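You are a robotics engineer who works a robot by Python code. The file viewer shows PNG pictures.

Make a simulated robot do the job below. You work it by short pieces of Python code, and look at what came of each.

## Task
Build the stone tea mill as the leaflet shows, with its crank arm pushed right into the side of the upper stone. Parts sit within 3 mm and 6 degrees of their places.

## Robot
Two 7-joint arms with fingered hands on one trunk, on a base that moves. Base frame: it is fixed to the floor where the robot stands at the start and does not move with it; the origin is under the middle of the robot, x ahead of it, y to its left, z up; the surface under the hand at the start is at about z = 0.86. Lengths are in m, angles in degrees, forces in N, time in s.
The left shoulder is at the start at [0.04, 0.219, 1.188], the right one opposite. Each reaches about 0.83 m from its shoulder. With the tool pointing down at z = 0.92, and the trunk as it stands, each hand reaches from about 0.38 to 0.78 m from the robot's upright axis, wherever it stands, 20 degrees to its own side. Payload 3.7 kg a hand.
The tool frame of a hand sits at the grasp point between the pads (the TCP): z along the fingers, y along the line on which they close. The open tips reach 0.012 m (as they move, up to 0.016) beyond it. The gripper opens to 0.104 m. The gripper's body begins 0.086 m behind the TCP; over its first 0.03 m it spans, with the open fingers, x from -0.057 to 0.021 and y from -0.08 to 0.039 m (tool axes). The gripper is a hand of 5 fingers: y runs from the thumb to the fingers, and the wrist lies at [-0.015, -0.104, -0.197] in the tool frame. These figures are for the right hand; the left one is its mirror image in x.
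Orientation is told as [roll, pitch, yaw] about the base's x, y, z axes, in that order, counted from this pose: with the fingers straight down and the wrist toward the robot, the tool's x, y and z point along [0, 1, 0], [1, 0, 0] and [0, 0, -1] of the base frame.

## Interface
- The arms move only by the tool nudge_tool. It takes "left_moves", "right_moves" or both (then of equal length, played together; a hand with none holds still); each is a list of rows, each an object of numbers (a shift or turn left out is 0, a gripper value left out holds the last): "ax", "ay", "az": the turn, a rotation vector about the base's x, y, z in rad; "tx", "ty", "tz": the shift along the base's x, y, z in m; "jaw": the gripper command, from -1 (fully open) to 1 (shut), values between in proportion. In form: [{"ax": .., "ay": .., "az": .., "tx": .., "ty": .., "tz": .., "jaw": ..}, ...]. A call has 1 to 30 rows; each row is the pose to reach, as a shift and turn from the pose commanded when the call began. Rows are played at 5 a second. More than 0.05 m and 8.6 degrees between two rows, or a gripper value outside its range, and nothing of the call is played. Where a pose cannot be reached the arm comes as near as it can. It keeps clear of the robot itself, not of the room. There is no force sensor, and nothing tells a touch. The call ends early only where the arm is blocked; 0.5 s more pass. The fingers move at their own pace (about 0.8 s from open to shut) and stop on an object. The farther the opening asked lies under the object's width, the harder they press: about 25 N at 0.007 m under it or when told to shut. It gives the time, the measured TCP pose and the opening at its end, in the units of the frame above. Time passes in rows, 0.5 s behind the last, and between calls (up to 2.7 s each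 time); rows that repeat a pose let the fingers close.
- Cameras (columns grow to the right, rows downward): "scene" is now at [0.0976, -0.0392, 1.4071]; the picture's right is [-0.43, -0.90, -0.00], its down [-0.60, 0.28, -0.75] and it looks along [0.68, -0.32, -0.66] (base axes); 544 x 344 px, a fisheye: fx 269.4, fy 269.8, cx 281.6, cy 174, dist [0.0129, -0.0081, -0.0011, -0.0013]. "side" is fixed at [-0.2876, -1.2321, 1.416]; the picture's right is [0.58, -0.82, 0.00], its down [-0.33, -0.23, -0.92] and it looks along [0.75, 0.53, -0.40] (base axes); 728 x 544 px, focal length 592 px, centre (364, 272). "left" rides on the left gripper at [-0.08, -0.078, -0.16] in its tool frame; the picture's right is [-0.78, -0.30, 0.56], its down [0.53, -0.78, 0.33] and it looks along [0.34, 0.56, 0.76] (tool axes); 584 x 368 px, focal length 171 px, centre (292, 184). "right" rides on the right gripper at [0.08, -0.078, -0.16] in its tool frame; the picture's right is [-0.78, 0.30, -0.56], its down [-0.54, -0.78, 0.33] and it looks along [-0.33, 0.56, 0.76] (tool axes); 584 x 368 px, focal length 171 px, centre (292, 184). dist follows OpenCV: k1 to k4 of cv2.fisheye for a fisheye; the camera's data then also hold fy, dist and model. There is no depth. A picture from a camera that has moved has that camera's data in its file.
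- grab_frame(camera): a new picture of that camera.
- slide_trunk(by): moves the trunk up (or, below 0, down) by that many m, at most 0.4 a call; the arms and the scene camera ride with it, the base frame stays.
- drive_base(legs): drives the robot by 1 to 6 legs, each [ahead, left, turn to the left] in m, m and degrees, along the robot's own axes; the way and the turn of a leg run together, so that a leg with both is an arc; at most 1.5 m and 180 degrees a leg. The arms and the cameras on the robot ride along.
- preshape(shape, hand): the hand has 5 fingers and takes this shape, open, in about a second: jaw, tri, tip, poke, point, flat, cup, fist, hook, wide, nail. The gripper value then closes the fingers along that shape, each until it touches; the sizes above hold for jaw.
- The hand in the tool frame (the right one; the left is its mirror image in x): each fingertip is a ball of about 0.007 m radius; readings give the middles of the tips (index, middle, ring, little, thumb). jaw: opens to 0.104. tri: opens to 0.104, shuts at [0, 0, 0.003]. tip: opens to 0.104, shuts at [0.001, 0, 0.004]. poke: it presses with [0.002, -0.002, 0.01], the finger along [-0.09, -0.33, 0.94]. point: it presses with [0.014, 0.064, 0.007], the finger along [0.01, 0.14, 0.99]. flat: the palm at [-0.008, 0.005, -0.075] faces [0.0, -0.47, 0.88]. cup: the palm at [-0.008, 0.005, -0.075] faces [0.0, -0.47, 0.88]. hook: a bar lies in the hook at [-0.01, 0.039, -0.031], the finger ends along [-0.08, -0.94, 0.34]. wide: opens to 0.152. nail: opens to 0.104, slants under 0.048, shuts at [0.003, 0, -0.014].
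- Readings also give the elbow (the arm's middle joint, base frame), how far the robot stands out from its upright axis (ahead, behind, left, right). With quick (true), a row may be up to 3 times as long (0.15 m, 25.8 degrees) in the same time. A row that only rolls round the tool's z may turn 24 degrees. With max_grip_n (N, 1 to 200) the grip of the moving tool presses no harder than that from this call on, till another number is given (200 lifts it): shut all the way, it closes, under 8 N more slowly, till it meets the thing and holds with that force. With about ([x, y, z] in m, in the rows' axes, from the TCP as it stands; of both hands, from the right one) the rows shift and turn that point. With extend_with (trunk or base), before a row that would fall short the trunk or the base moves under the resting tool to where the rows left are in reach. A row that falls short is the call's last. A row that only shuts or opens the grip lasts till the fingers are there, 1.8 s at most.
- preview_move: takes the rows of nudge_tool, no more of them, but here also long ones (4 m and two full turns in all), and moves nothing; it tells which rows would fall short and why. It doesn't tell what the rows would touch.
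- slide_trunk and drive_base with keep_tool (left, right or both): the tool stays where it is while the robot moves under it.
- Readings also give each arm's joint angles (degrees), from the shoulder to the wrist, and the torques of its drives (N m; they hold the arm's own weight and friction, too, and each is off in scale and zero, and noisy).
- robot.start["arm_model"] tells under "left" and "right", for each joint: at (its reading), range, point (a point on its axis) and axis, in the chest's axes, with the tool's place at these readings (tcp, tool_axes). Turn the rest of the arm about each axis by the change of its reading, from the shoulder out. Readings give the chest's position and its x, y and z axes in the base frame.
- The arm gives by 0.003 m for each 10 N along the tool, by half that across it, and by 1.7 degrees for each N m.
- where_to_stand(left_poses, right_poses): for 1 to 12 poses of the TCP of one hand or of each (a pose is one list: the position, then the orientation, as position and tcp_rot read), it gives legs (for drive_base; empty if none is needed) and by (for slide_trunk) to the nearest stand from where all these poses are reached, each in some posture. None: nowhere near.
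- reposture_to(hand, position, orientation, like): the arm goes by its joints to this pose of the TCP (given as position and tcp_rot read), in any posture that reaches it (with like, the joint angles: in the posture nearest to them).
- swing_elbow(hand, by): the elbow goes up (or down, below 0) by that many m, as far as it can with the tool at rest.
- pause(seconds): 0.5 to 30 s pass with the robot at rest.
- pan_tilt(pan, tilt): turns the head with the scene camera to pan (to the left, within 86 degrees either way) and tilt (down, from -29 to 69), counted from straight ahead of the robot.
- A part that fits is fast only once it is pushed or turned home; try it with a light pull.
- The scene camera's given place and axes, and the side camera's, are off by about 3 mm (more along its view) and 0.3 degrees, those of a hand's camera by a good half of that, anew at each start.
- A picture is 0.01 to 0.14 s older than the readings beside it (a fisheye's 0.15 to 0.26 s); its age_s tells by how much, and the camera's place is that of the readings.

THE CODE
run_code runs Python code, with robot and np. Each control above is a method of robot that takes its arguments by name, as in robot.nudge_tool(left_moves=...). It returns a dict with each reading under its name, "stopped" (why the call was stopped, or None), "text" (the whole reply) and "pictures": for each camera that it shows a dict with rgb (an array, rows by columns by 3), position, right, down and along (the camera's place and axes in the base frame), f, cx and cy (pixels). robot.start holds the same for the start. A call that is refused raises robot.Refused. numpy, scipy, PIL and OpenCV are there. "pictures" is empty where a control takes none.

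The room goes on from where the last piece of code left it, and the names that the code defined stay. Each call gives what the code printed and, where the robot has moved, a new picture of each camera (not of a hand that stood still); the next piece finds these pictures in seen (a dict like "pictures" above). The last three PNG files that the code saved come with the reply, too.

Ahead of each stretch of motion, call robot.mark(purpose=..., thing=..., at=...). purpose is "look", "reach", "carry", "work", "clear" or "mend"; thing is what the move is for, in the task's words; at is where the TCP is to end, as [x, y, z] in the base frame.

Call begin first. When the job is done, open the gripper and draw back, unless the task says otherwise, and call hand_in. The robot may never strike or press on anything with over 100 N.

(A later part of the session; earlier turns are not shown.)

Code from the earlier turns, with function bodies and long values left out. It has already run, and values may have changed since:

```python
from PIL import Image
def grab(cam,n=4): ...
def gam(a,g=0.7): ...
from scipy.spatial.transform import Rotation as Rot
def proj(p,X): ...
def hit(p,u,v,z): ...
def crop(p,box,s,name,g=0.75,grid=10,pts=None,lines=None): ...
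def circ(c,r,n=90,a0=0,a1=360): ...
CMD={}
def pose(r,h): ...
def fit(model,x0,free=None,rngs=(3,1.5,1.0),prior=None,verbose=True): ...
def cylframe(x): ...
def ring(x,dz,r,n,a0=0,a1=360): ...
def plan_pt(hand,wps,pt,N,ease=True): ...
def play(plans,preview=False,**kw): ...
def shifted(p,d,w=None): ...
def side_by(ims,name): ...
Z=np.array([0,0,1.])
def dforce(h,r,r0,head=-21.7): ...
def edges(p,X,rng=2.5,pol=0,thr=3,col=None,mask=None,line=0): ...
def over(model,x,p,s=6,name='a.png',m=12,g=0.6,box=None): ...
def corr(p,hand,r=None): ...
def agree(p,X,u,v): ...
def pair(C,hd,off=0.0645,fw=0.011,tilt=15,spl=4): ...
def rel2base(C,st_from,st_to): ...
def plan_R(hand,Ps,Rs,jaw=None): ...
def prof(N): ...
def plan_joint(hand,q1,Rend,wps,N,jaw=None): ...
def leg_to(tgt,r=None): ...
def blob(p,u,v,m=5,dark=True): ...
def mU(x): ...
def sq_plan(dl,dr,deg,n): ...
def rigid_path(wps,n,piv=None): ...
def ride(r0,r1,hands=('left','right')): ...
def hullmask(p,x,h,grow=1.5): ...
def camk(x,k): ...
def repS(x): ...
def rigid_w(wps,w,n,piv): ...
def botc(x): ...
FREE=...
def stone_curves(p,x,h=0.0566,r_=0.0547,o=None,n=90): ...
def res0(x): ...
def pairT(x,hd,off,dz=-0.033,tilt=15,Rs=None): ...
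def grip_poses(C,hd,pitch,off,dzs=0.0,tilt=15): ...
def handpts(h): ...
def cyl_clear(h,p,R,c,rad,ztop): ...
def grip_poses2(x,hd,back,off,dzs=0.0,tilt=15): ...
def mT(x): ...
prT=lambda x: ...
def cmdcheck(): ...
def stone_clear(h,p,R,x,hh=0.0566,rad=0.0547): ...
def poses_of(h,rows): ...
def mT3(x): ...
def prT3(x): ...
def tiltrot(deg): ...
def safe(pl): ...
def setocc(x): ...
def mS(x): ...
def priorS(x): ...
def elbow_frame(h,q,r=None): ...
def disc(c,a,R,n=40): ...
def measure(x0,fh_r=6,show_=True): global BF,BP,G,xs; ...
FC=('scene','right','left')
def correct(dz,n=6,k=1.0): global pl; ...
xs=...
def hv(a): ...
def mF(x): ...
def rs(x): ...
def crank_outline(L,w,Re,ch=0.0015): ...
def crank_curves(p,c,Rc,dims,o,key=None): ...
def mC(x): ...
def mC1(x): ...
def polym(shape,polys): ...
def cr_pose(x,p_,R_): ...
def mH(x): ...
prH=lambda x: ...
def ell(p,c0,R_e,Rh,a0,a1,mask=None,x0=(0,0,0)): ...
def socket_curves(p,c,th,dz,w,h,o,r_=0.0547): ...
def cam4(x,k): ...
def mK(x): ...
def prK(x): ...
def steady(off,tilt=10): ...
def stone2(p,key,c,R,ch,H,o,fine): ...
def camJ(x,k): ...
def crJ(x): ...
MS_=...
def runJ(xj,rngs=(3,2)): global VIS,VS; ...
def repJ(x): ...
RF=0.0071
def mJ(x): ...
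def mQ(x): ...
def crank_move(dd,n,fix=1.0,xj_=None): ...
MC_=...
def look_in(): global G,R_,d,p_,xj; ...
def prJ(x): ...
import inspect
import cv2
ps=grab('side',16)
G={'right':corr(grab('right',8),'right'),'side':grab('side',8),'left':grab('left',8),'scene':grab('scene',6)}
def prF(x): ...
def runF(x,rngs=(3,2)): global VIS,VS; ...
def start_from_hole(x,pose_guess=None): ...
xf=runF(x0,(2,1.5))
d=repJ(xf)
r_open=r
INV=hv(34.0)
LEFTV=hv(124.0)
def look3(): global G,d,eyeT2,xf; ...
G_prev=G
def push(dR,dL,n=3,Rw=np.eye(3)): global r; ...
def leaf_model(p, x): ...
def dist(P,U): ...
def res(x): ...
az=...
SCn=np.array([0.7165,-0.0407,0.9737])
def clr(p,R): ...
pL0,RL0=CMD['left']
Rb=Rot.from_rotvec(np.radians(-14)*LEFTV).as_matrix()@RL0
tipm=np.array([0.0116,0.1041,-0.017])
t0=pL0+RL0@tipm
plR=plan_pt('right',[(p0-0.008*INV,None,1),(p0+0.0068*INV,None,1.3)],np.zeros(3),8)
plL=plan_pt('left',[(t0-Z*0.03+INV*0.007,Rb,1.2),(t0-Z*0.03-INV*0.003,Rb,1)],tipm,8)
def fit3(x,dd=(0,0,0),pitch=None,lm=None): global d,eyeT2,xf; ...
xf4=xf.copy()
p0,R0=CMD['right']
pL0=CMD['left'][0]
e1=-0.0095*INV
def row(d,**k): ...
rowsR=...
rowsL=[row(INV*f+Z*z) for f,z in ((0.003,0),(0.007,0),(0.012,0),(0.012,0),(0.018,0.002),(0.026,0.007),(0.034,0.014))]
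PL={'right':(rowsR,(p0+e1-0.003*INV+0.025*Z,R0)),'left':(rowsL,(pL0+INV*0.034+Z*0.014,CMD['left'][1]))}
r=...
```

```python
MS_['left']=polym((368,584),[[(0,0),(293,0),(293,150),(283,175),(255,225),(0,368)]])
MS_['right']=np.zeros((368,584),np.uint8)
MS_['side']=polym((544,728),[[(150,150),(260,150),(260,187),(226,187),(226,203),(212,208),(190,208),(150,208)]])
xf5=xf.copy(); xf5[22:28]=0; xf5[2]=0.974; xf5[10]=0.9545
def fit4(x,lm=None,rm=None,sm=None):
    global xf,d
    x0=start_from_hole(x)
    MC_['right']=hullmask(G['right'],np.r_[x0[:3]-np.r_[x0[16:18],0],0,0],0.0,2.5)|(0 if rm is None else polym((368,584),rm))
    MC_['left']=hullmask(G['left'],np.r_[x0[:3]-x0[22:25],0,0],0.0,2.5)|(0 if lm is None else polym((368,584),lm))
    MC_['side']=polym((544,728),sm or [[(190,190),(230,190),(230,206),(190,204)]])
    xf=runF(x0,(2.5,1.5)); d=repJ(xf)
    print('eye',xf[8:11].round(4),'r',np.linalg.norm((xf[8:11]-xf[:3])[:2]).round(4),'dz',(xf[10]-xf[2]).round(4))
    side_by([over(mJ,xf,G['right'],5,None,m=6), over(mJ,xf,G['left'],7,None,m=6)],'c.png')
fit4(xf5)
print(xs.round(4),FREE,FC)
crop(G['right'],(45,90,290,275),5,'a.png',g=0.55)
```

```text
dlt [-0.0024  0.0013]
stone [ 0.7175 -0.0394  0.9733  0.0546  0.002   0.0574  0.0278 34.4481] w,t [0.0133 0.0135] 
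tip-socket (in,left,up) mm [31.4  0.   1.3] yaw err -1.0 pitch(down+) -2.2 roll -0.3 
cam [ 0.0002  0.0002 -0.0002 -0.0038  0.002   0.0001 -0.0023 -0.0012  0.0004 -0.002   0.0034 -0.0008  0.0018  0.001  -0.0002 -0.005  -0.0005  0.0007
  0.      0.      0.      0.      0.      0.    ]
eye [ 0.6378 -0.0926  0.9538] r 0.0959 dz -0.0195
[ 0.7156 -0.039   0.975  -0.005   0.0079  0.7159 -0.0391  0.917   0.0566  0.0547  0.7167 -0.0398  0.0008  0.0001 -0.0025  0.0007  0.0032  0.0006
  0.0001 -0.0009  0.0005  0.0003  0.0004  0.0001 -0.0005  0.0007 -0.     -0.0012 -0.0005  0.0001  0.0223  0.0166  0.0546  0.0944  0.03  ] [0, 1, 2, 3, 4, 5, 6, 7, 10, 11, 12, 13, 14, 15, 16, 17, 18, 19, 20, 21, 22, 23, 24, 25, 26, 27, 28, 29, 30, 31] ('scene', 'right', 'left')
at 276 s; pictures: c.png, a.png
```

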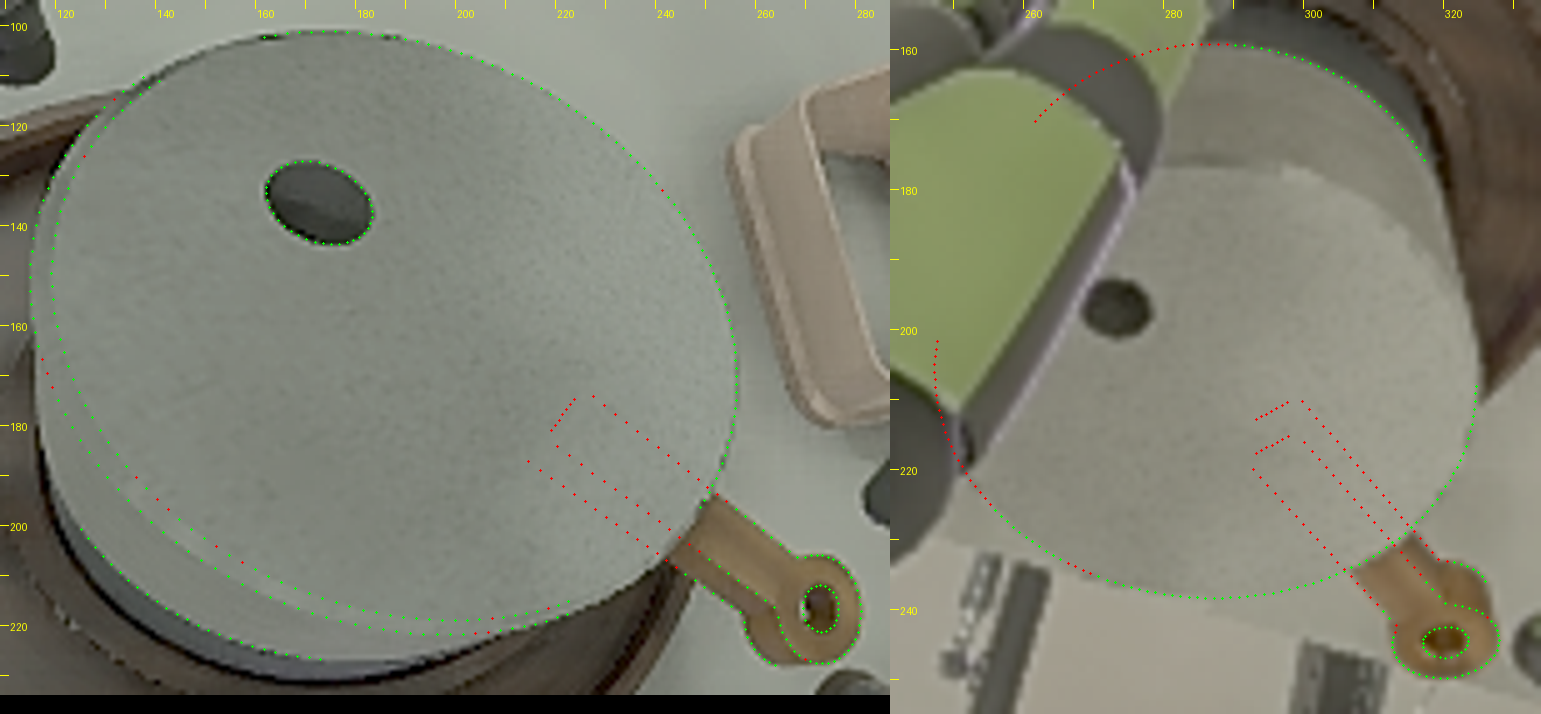

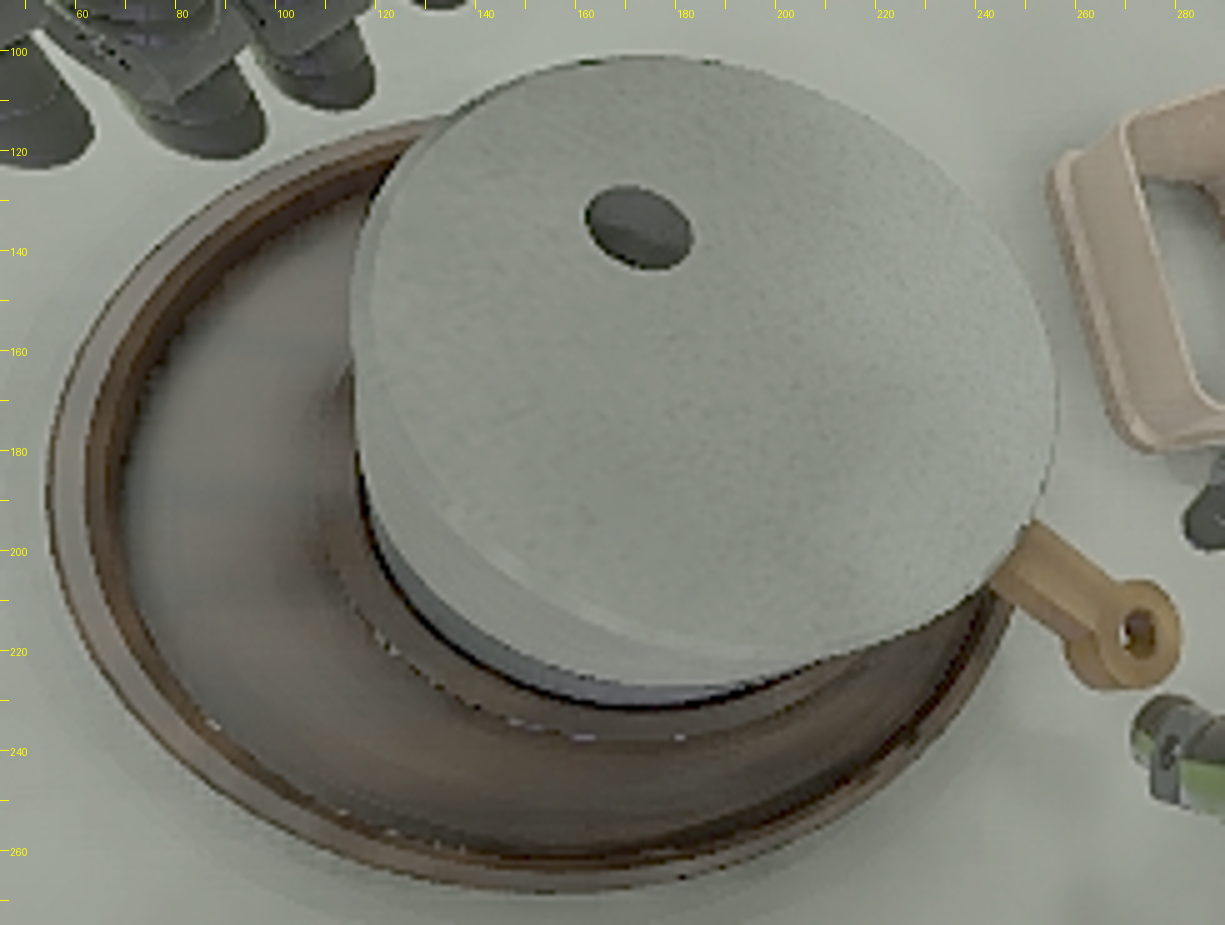

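```python
s_now=grab('side',24); s_old=ps   # ps: taken during the first push
s_old2=G_prev['side']
side_by([crop(s_old2,(180,185,245,250),9,None,g=0.6),crop(s_old,(180,185,245,250),9,None,g=0.6),crop(s_now,(180,185,245,250),9,None,g=0.6)],'a.png')
for nm,p in (('before',s_old2),('push1',s_old),('now',s_now)):
    a=p['rgb'].astype(float).mean(2)
    print(nm)
    for u in (199,205,215,225,233):
        print(' ',u,a[214:226,u-1:u+2].mean(1).round(0), a[228:240,u-1:u+2].mean(1).round(0))
    print('  top',a[185:193,222:226].mean(1).round(0),' right',a[203:208,233:240].mean(0).round(0),' left',a[222:228,193:200].mean(0).round(0))
```

```text
before
  199 [44. 48. 50. 49. 57. 61. 40. 26. 28. 28. 28. 28.] [25. 26. 23. 21. 22. 31.  7.  3. 24. 27. 19. 21.]
  205 [31. 33. 33. 29. 34. 54. 55. 47. 20. 23. 22. 20.] [18. 16. 15. 16. 13. 11. 15.  4.  4. 47. 19. 19.]
  215 [33. 44. 42. 23. 43. 43. 43. 44. 16. 18. 19. 17.] [18. 16. 13. 11. 10.  3.  8. 20.  8. 43. 19. 19.]
  225 [48. 49. 50. 49. 50. 52. 39. 19. 22. 21. 22. 22.] [16. 15. 12. 12.  3.  4.  6.  6. 29. 21. 19. 18.]
  233 [59. 60. 62. 58. 27. 27. 28. 26. 24. 25. 22. 19.] [21. 20. 17. 23. 15.  4. 30. 25. 18. 20. 19. 20.]
  top [32. 31. 22. 24. 92. 87. 84. 80.]  right [58. 60. 58. 70. 92. 88. 88.]  left [15. 17. 20. 36. 29. 29. 27.]
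push1
  199 [51. 52. 51. 52. 62. 64. 46. 28. 30. 30. 30. 29.] [26. 25. 23. 20. 20. 29.  5.  2. 22. 27. 18. 20.]
  205 [36. 34. 32. 29. 41. 52. 53. 52. 21. 23. 24. 22.] [20. 18. 17. 18. 14. 14. 10.  3.  3. 49. 17. 17.]
  215 [37. 36. 38. 40. 45. 44. 45. 46. 18. 20. 20. 18.] [18. 17. 14. 11. 10.  3.  7. 19.  8. 47. 19. 21.]
  225 [52. 51. 51. 50. 52. 53. 40. 20. 23. 22. 23. 23.] [17. 15. 13. 12.  3.  4. 11.  6. 30. 23. 20. 19.]
  233 [60. 61. 63. 59. 28. 29. 28. 28. 25. 27. 25. 22.] [23. 21. 19. 16. 15.  5. 27. 25. 20. 20. 20. 21.]
  top [30. 31. 30. 32. 83. 74. 69. 72.]  right [59. 61. 58. 69. 92. 88. 88.]  left [16. 17. 20. 36. 30. 29. 28.]
now
  199 [57. 58. 59. 60. 62. 56. 32. 29. 31. 30. 29. 29.] [26. 25. 23. 21. 19. 24.  6.  4. 21. 23. 20. 23.]
  205 [37. 36. 35. 48. 47. 49. 53. 33. 22. 23. 23. 22.] [20. 18. 18. 19. 14. 14. 14.  2. 16. 48. 19. 19.]
  215 [40. 38. 42. 42. 45. 45. 48. 18. 19. 19. 19. 18.] [18. 16. 13. 13. 12.  5.  4.  8. 16. 46. 20. 21.]
  225 [50. 51. 50. 52. 51. 55. 19. 21. 22. 21. 22. 22.] [17. 16. 14. 12.  4. 15.  8. 11. 50. 21. 20. 20.]
  233 [59. 61. 63. 49. 20. 29. 28. 28. 25. 27. 25. 23.] [25. 23. 19. 23. 16.  4. 30. 23. 20. 21. 20. 21.]
  top [51. 48. 38. 33. 32. 42. 55. 63.]  right [58. 59. 58. 56. 92. 89. 88.]  left [18. 20. 24. 36. 30. 29. 29.]
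at 276 s; pictures: a.png
```

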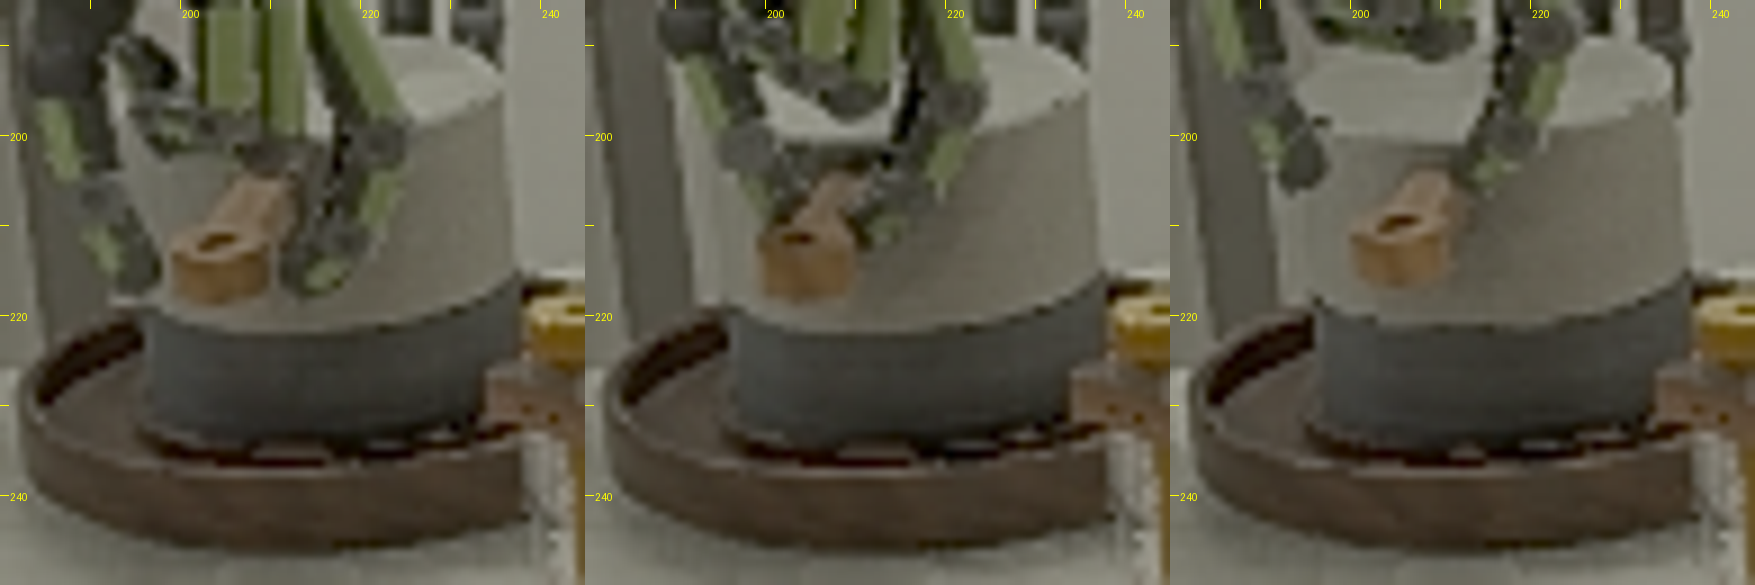

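```python
G={'right':corr(grab('right',12),'right'),'side':s_now,'left':grab('left',12),'scene':grab('scene',12)}
crop(G['scene'],(180,165,275,245),11,'a.png',g=0.55)
crop(G['left'],(220,120,350,260),7.5,'b.png',g=0.5)
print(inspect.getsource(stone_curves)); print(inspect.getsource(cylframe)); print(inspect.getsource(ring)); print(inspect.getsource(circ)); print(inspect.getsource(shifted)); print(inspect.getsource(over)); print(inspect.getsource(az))
```

```text
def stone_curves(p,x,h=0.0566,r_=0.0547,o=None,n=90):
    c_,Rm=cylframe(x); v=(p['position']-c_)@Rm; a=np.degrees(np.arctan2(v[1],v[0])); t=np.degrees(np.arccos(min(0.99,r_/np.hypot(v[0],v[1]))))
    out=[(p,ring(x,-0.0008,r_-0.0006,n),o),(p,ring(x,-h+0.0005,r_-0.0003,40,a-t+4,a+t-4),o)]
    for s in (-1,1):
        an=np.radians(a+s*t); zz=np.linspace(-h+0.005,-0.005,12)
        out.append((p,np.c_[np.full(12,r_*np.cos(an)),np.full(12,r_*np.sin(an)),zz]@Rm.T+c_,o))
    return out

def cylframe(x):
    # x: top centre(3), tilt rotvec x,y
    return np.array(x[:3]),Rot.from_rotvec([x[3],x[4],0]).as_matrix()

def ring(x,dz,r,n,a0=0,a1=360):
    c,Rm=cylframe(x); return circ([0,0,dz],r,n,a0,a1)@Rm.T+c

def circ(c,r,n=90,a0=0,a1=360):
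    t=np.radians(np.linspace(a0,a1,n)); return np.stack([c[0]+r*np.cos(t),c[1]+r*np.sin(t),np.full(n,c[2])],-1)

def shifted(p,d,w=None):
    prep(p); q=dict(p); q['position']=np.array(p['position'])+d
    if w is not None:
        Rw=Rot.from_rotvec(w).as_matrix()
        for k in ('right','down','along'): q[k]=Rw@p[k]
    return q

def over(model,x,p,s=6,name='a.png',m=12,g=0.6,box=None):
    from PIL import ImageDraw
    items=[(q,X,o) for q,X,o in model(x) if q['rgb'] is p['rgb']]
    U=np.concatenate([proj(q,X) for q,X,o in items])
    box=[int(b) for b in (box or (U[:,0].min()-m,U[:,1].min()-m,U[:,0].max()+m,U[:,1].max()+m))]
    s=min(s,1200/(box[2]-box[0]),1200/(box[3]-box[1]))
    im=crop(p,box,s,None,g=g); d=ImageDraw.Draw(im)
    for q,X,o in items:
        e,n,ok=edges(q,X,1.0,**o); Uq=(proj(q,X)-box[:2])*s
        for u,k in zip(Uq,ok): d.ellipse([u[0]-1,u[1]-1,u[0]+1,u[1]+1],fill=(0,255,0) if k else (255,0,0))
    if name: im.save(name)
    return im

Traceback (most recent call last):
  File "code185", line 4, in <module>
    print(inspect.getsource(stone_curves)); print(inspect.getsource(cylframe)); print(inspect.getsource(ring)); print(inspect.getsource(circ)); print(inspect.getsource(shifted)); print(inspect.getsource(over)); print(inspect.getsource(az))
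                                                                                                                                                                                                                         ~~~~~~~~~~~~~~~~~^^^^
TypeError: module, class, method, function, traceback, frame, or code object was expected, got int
at 276 s; pictures: a.png, b.png
```

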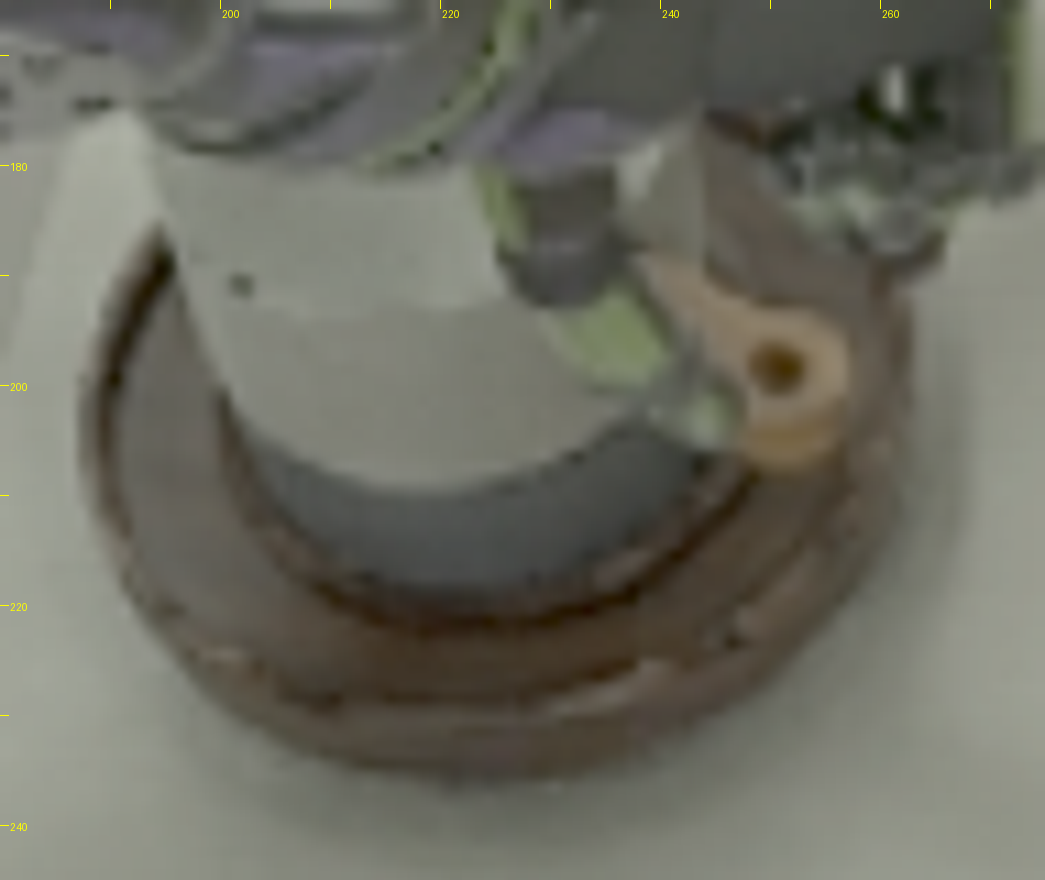

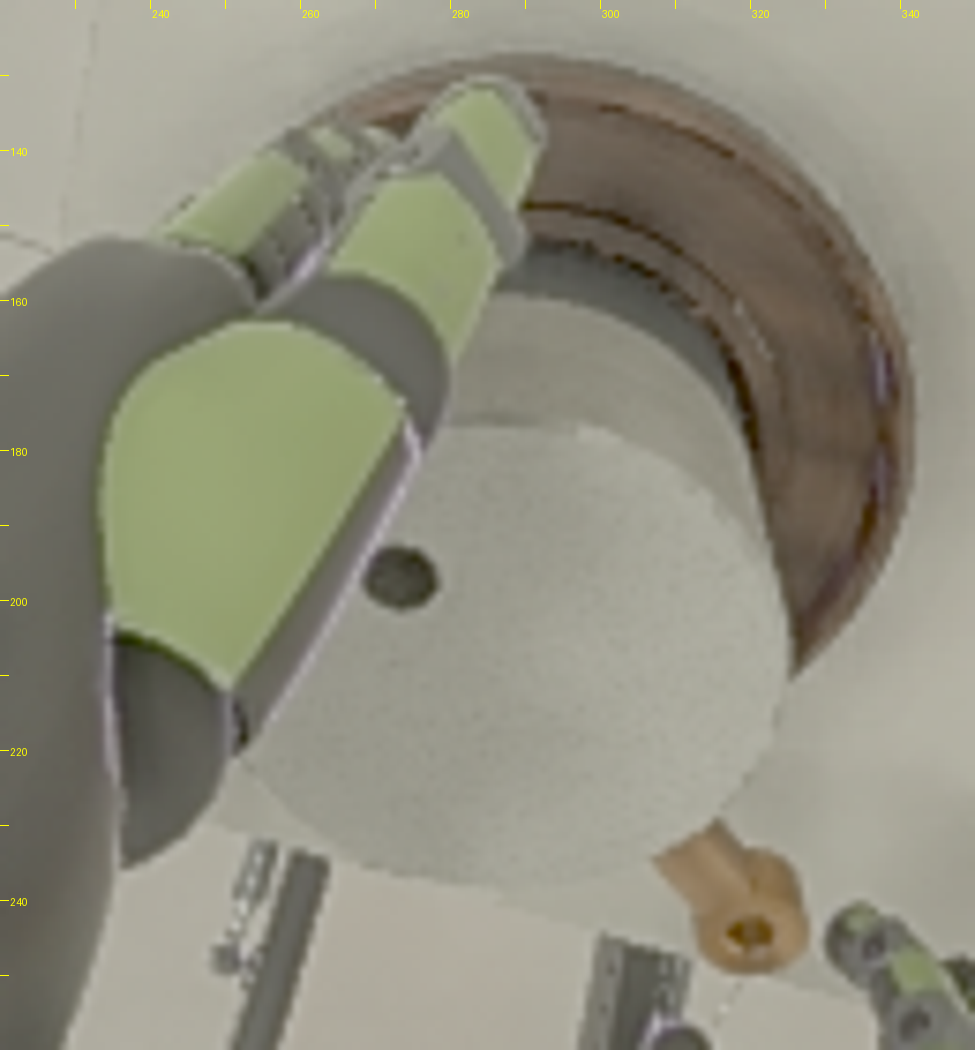

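```python
def az(p,c): v=np.array(p['position'])[:2]-np.array(c)[:2]; return np.degrees(np.arctan2(v[1],v[0]))
CK=['right','left','scene']; SGK=np.r_[[0.0015]*3,[0.003]*3,[0.002]*3,[0.004]*3,[0.003]*3,[0.008]*3]
MKK={'right':np.zeros((368,584),np.uint8),'left':polym((368,584),[[(0,0),(262,0),(262,133),(284,127),(295,135),(292,155),(283,178),(255,225),(0,368)]]),
     'scene':polym((344,544),[[(150,100),(300,100),(300,192),(258,192),(258,209),(238,206),(222,192),(222,182),(150,182)]])}
# x: 0-2 top,3-4 tilt,5 th,6-8 tray rim centre,9 Rout,10 Rin,11 H,12 R, 13..31 cams, 31 table z
def camK(x,k): return shifted(G[CK[k]],x[13+6*k:16+6*k],x[16+6*k:19+6*k])
def mK2(x):
    out=[]; c,Rm=cylframe(x)
    for k,cam in enumerate(CK):
        p=camK(x,k); o=dict(thr=2,mask=MKK[cam])
        for q,X,oo in stone2(p,'k'+cam,c,x[12],0.002,x[11],o,True): out.append((q,(X-c)@Rm.T+c,oo))
        if cam!='scene': out.append((p,circ(0.0278*hv(x[5]),RF,30,0,348)@Rm.T+c,dict(thr=5,mask=MKK[cam])))
        o1=dict(thr=3,mask=HK[cam]); a=az(p,x[6:8])
        out.append((p,circ(x[6:9],x[9],100,a+65,a+295) if cam=='scene' else circ(x[6:9],x[9],120,0,357),o1)) if cam=='scene' else None
        if cam!='scene':
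            out.append((p,circ(x[6:9],x[10],120,0,357),o1))
            out.append((p,circ(x[6:9],x[9],80,a+62,a+298),o1))
    return out
def prK2(x): return np.r_[x[13:31]/SGK*0.7,(x[11]-0.057)/0.0007,(x[12]-0.0546)/0.0002,(x[9]-0.0944)/0.0005]
x0=np.zeros(31); x0[:3]=xf[:3]; x0[5]=xf[7]; x0[6:9]=[0.7175,-0.0394,0.887]; x0[9:13]=[0.0944,0.089,0.0574,0.0546]; x0[13:25]=xf[16:28]
HK={cam:MKK[cam]|hullmask(camK(x0,k),np.r_[x0[:3],0,0],0.1,2.5) for k,cam in enumerate(CK)}
HK['right']|=polym((368,584),[[(235,185),(290,185),(290,240),(250,240),(250,215)]])
x0[25:27]=-(hit(G['scene'],250.7,198.3,xf[10]+0.0066)-xf[8:11])[:2]; print(x0[25:28])
VS={}; xk2=fit(mK2,x0,None,rngs=(2.5,1.5),prior=prK2,verbose=False); VS={}; xk2=fit(mK2,xk2,None,rngs=(1.2,1),prior=prK2,verbose=False)
def repK(x): print('top',x[:3].round(4),'tilt',np.degrees(x[3:5]).round(2),'th',x[5].round(1),'tray',x[6:11].round(4),'H,R',x[11:13].round(4),'\nbottom-tray',(cylframe(x)[0]+cylframe(x)[1]@[0,0,-x[11]]-x[6:9]).round(4),'\n',x[13:].round(4))
repK(xk2)
over(mK2,xk2,G['right'],6,'a.png',m=5,g=0.55); side_by([over(mK2,xk2,G['left'],7,None,m=5,g=0.5),over(mK2,xk2,G['scene'],10,None,m=5,g=0.5)],'b.png')
```

```text
[-0.0077  0.0013  0.    ]
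top [ 0.7186 -0.0386  0.9731] tilt [ 0.37 -0.42] th 34.7 tray [ 0.7173 -0.0407  0.8873  0.094   0.0902] H,R [0.057  0.0546] 
bottom-tray [0.0017 0.0025 0.0288] 
 [ 0.0011  0.0006 -0.     -0.0007  0.0009  0.0002 -0.002  -0.0004  0.0004 -0.0014 -0.      0.0003 -0.0004 -0.0016 -0.0011  0.0115  0.0067 -0.0046]
at 276 s; pictures: a.png, b.png
```

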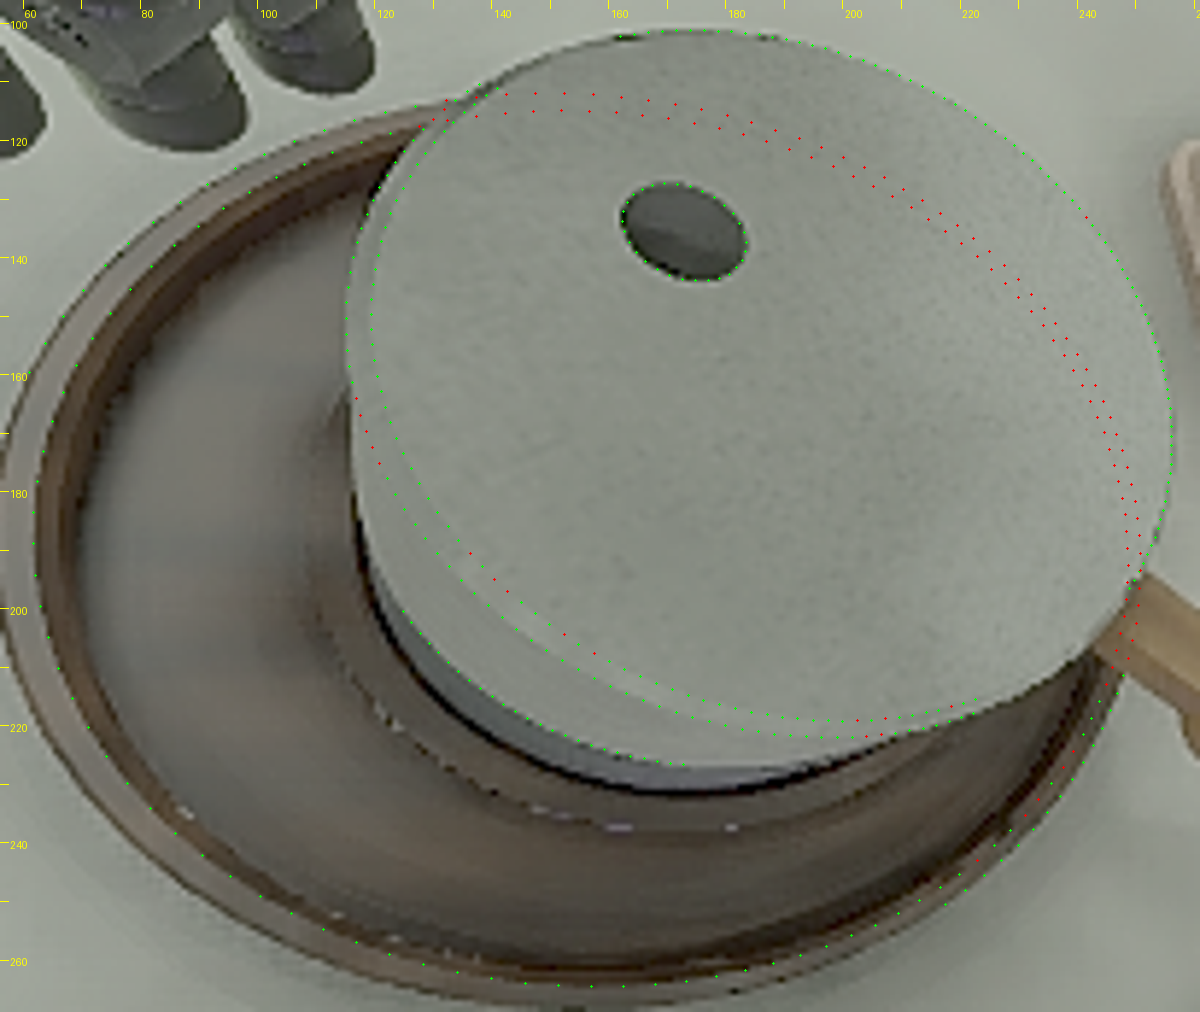

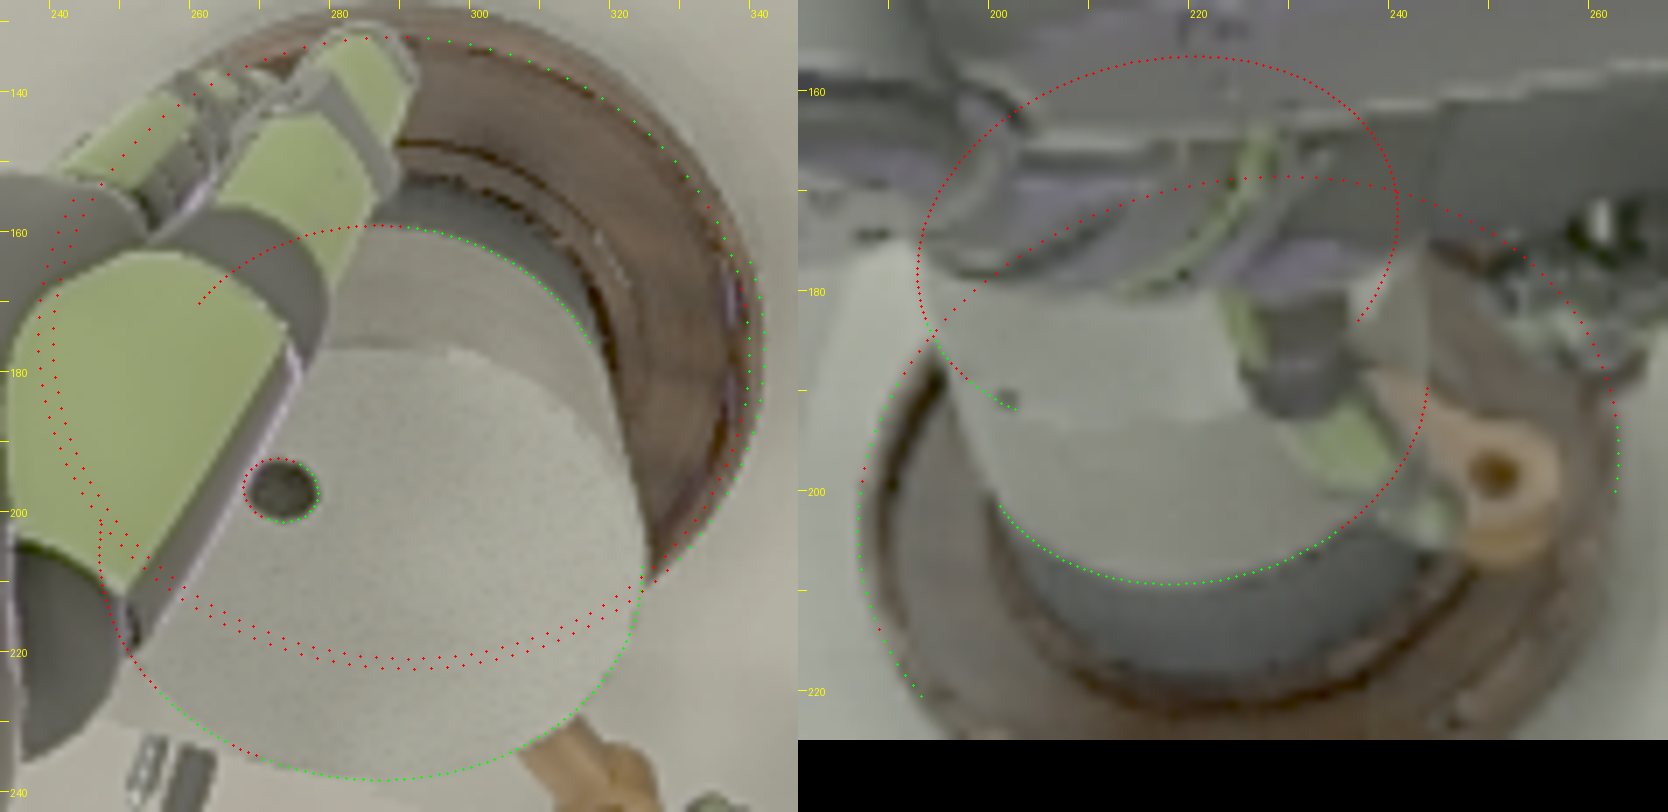

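```python
pR=camK(xk2,0); pLc=camK(xk2,1)
crop(G['right'],(45,140,170,275),9,'a.png',g=0.45)
# radial profiles on the plane z=0.887 and z=0.878 about the tray centre
def polar(p,c,z,r0,r1,a0,a1,s=4000):
    rr=np.arange(r0,r1,1/s); aa=np.radians(np.arange(a0,a1,0.25))
    X=np.stack([c[0]+rr[:,None]*np.cos(aa),c[1]+rr[:,None]*np.sin(aa),np.full((len(rr),len(aa)),z)],-1)
    U=proj(p,X.reshape(-1,3)).reshape(len(rr),len(aa),2).astype(np.float32)-0.5
    return cv2.remap(gam(p['rgb'],0.45),U[...,0],U[...,1],cv2.INTER_CUBIC)
ims=[polar(pR,xk2[6:8],0.8873,0.075,0.105,0,360,8000),polar(pR,xk2[6:8],0.878,0.045,0.075,0,360,8000),polar(pLc,xk2[6:8],0.8873,0.075,0.105,-180,180,8000),polar(pLc,xk2[6:8],0.878,0.045,0.075,-180,180,8000)]
Image.fromarray(np.concatenate(ims,0)).save('b.png')
print(az(pR,xk2[6:8]),az(pLc,xk2[6:8]),pR['position'],pLc['position'])
```

```text
120.6305614041067 -6.281530036909985 [0.6753 0.0302 1.1233] [ 0.8635 -0.0568  1.1641]
at 276 s; pictures: a.png, b.png
```

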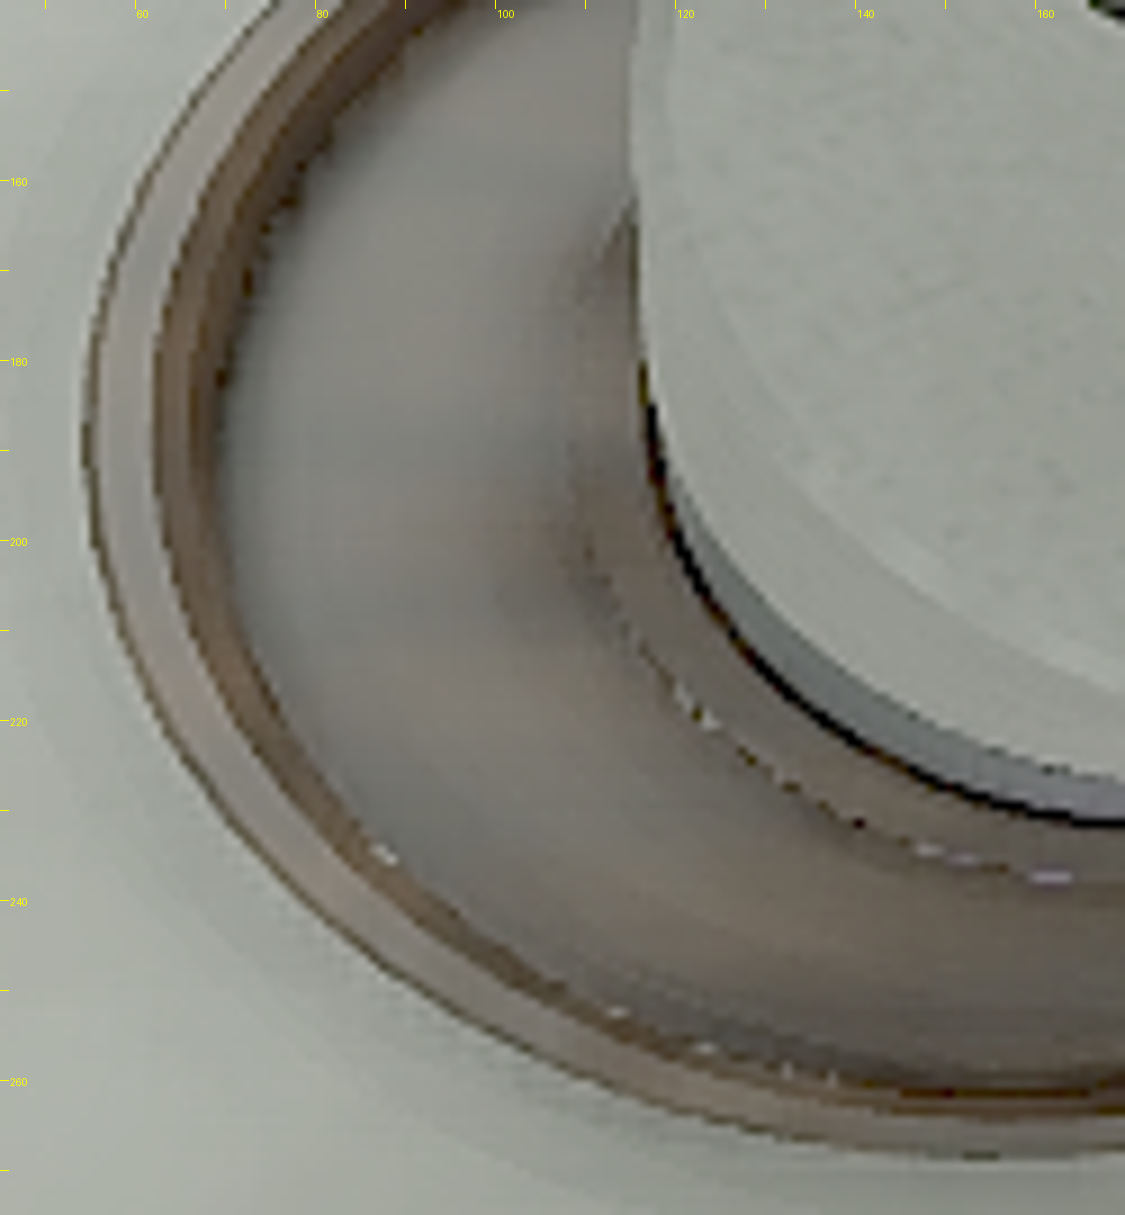

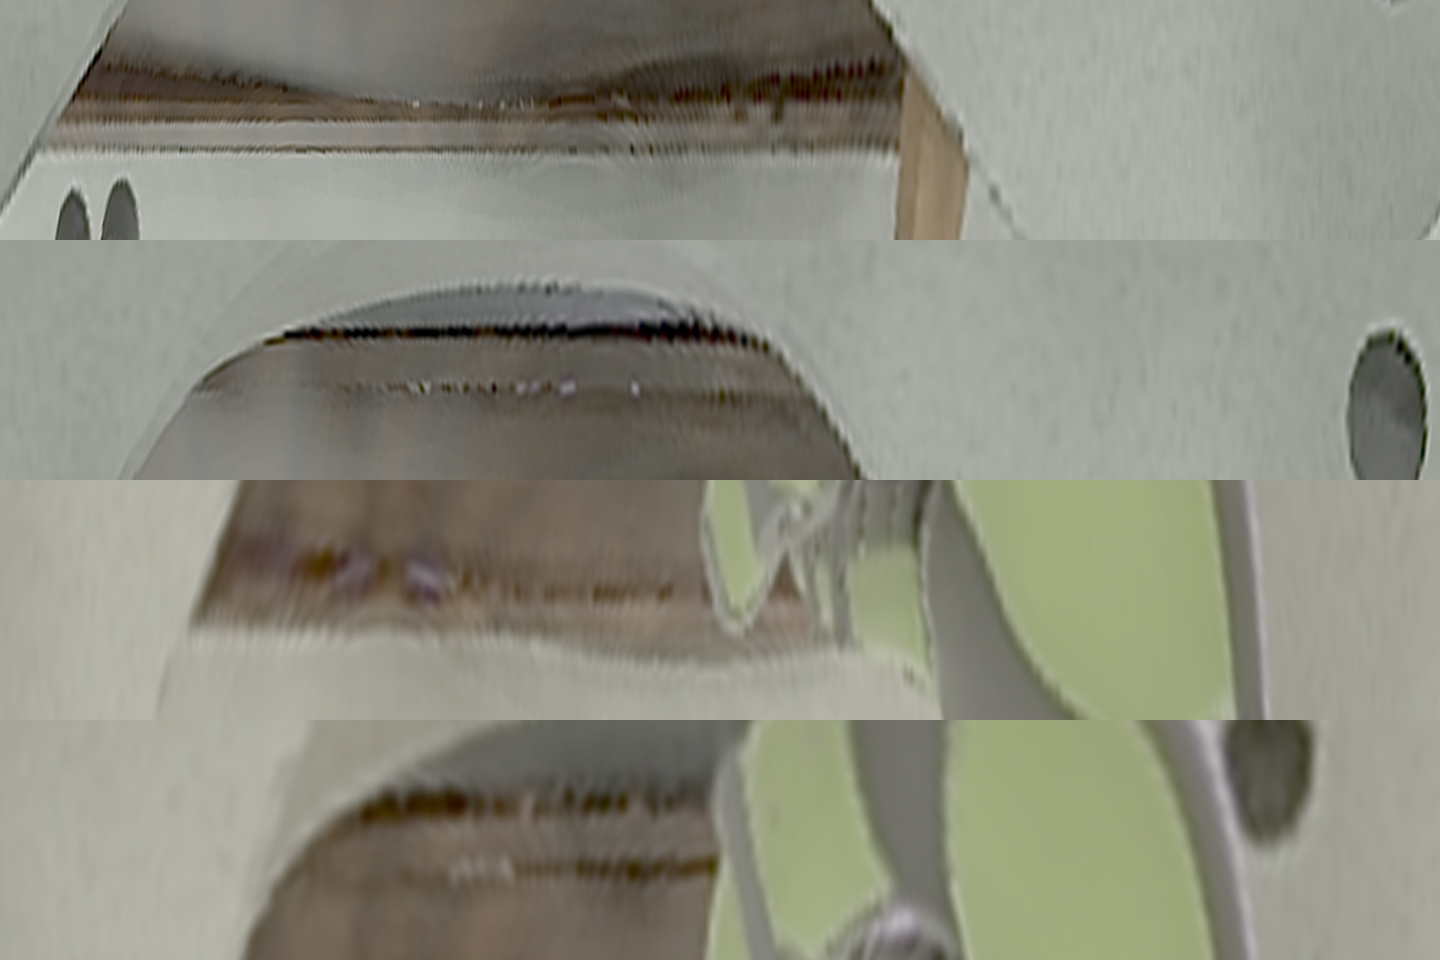

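```python
# extra: 31-32 lower centre, 33 ring z, 34 ring rin, 35 ring rout, 36 foot z
def mK3(x):
    out=[]; c,Rm=cylframe(x)
    for k,cam in enumerate(CK):
        p=camK(x,k); o=dict(thr=2,mask=MKK[cam])
        for q,X,oo in stone2(p,'k'+cam,c,x[12],0.002,x[11],o,True): out.append((q,(X-c)@Rm.T+c,oo))
        if cam!='scene': out.append((p,circ(0.0278*hv(x[5]),RF,30,0,348)@Rm.T+c,dict(thr=5,mask=MKK[cam])))
        o1=dict(thr=3,mask=HK[cam]); a=az(p,x[6:8]); D=np.linalg.norm((p['position']-x[6:9])[:2])
        t=0 if D<0.094 else np.degrees(np.arccos(0.094/D))+8
        out.append((p,circ(x[6:9],x[9],140,a+t,a+360-t),dict(o1,pol=0)))
        if t>0: out.append((p,circ([x[6],x[7],x[8]-0.0245],x[37],40,a-t+20,a+t-20),dict(thr=3,mask=MKK[cam])))
        if cam=='right': out.append((p,circ(x[6:9],x[10],60,30,150),o1))
        if cam!='scene':
            w=42 if cam=='right' else 52; o2=dict(thr=3,mask=MKK[cam])
            out.append((p,circ([x[6],x[7],x[33]],x[34],40,a-w,a+w+10),dict(o2,pol=SGN[cam])))
            out.append((p,circ([x[31],x[32],x[36]],0.0546,40,a-w+10,a+w),dict(o2,pol=-SGN[cam])))
    return out
def prK3(x): return np.r_[prK2(x),np.degrees(x[3:5])/TS,(x[33]-0.878)/0.002,(x[36]-x[33]+0.003)/0.002,(x[35]-0.0635)/0.001,(x[37]-0.0935)/0.002]
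SGN={'right':-1,'left':-1}
def polsign(p,X,c):
    e,n,ok=edges(p,X,1.0); u=proj(p,X); v=proj(p,X+(X-np.r_[c[:2],X[0,2]])*0.01)-u; return np.sign((n*v).sum(1).mean())
for k,cam in enumerate(CK[:2]):
    p=camK(xk2,k); a=az(p,xk2[6:8]); SGN[cam]=polsign(p,circ([xk2[6],xk2[7],0.878],0.057,40,a-40,a+40),xk2[6:8])
x0=np.r_[xk2,xk2[6]+0.0003,xk2[7]+0.0012,0.878,0.0574,0.0635,0.877,0.0935]
for TS in (2,0.1):
    VS={}; xk3=fit(mK3,x0,None,rngs=(1.5,1.2),prior=prK3,verbose=False); VS={}; xk3=fit(mK3,xk3,None,rngs=(1.0,0.8),prior=prK3,verbose=False)
    repK(xk3[:31]); print('lower-tray',(xk3[31:33]-xk3[6:8]).round(4),xk3[33:].round(4))
over(mK3,xk3,G['right'],6,'a.png',m=5,g=0.55); side_by([over(mK3,xk3,G['left'],7,None,m=5,g=0.5),over(mK3,xk3,G['scene'],10,None,m=5,g=0.5)],'b.png')
```

```text
top [ 0.719  -0.0389  0.9724] tilt [ 0.24 -0.4 ] th 34.7 tray [ 0.7177 -0.0412  0.8864  0.0941  0.0902] H,R [0.0571 0.0546] 
bottom-tray [0.0017 0.0025 0.0289] 
 [ 0.0014  0.0006 -0.0009 -0.0025  0.0004  0.0003 -0.0015 -0.0003 -0.0002 -0.0033  0.0002  0.0001 -0.0006 -0.0016  0.      0.0114  0.0079 -0.0059]
lower-tray [-0.0002  0.0013] [0.8799 0.0574 0.0635 0.877  0.0936]
top [ 0.7189 -0.0391  0.9725] tilt [ 0.   -0.02] th 34.7 tray [ 0.7173 -0.0416  0.8864  0.094   0.0902] H,R [0.0572 0.0546] 
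bottom-tray [0.0016 0.0025 0.0289] 
 [ 0.0015  0.0007 -0.001  -0.0047  0.0023  0.0004 -0.0015 -0.0004 -0.0003 -0.0043  0.0017 -0.     -0.0007 -0.0014  0.0003  0.0102  0.0085 -0.0057]
lower-tray [-0.0001  0.0013] [0.8799 0.0574 0.0635 0.8771 0.0936]
at 276 s; pictures: a.png, b.png
```

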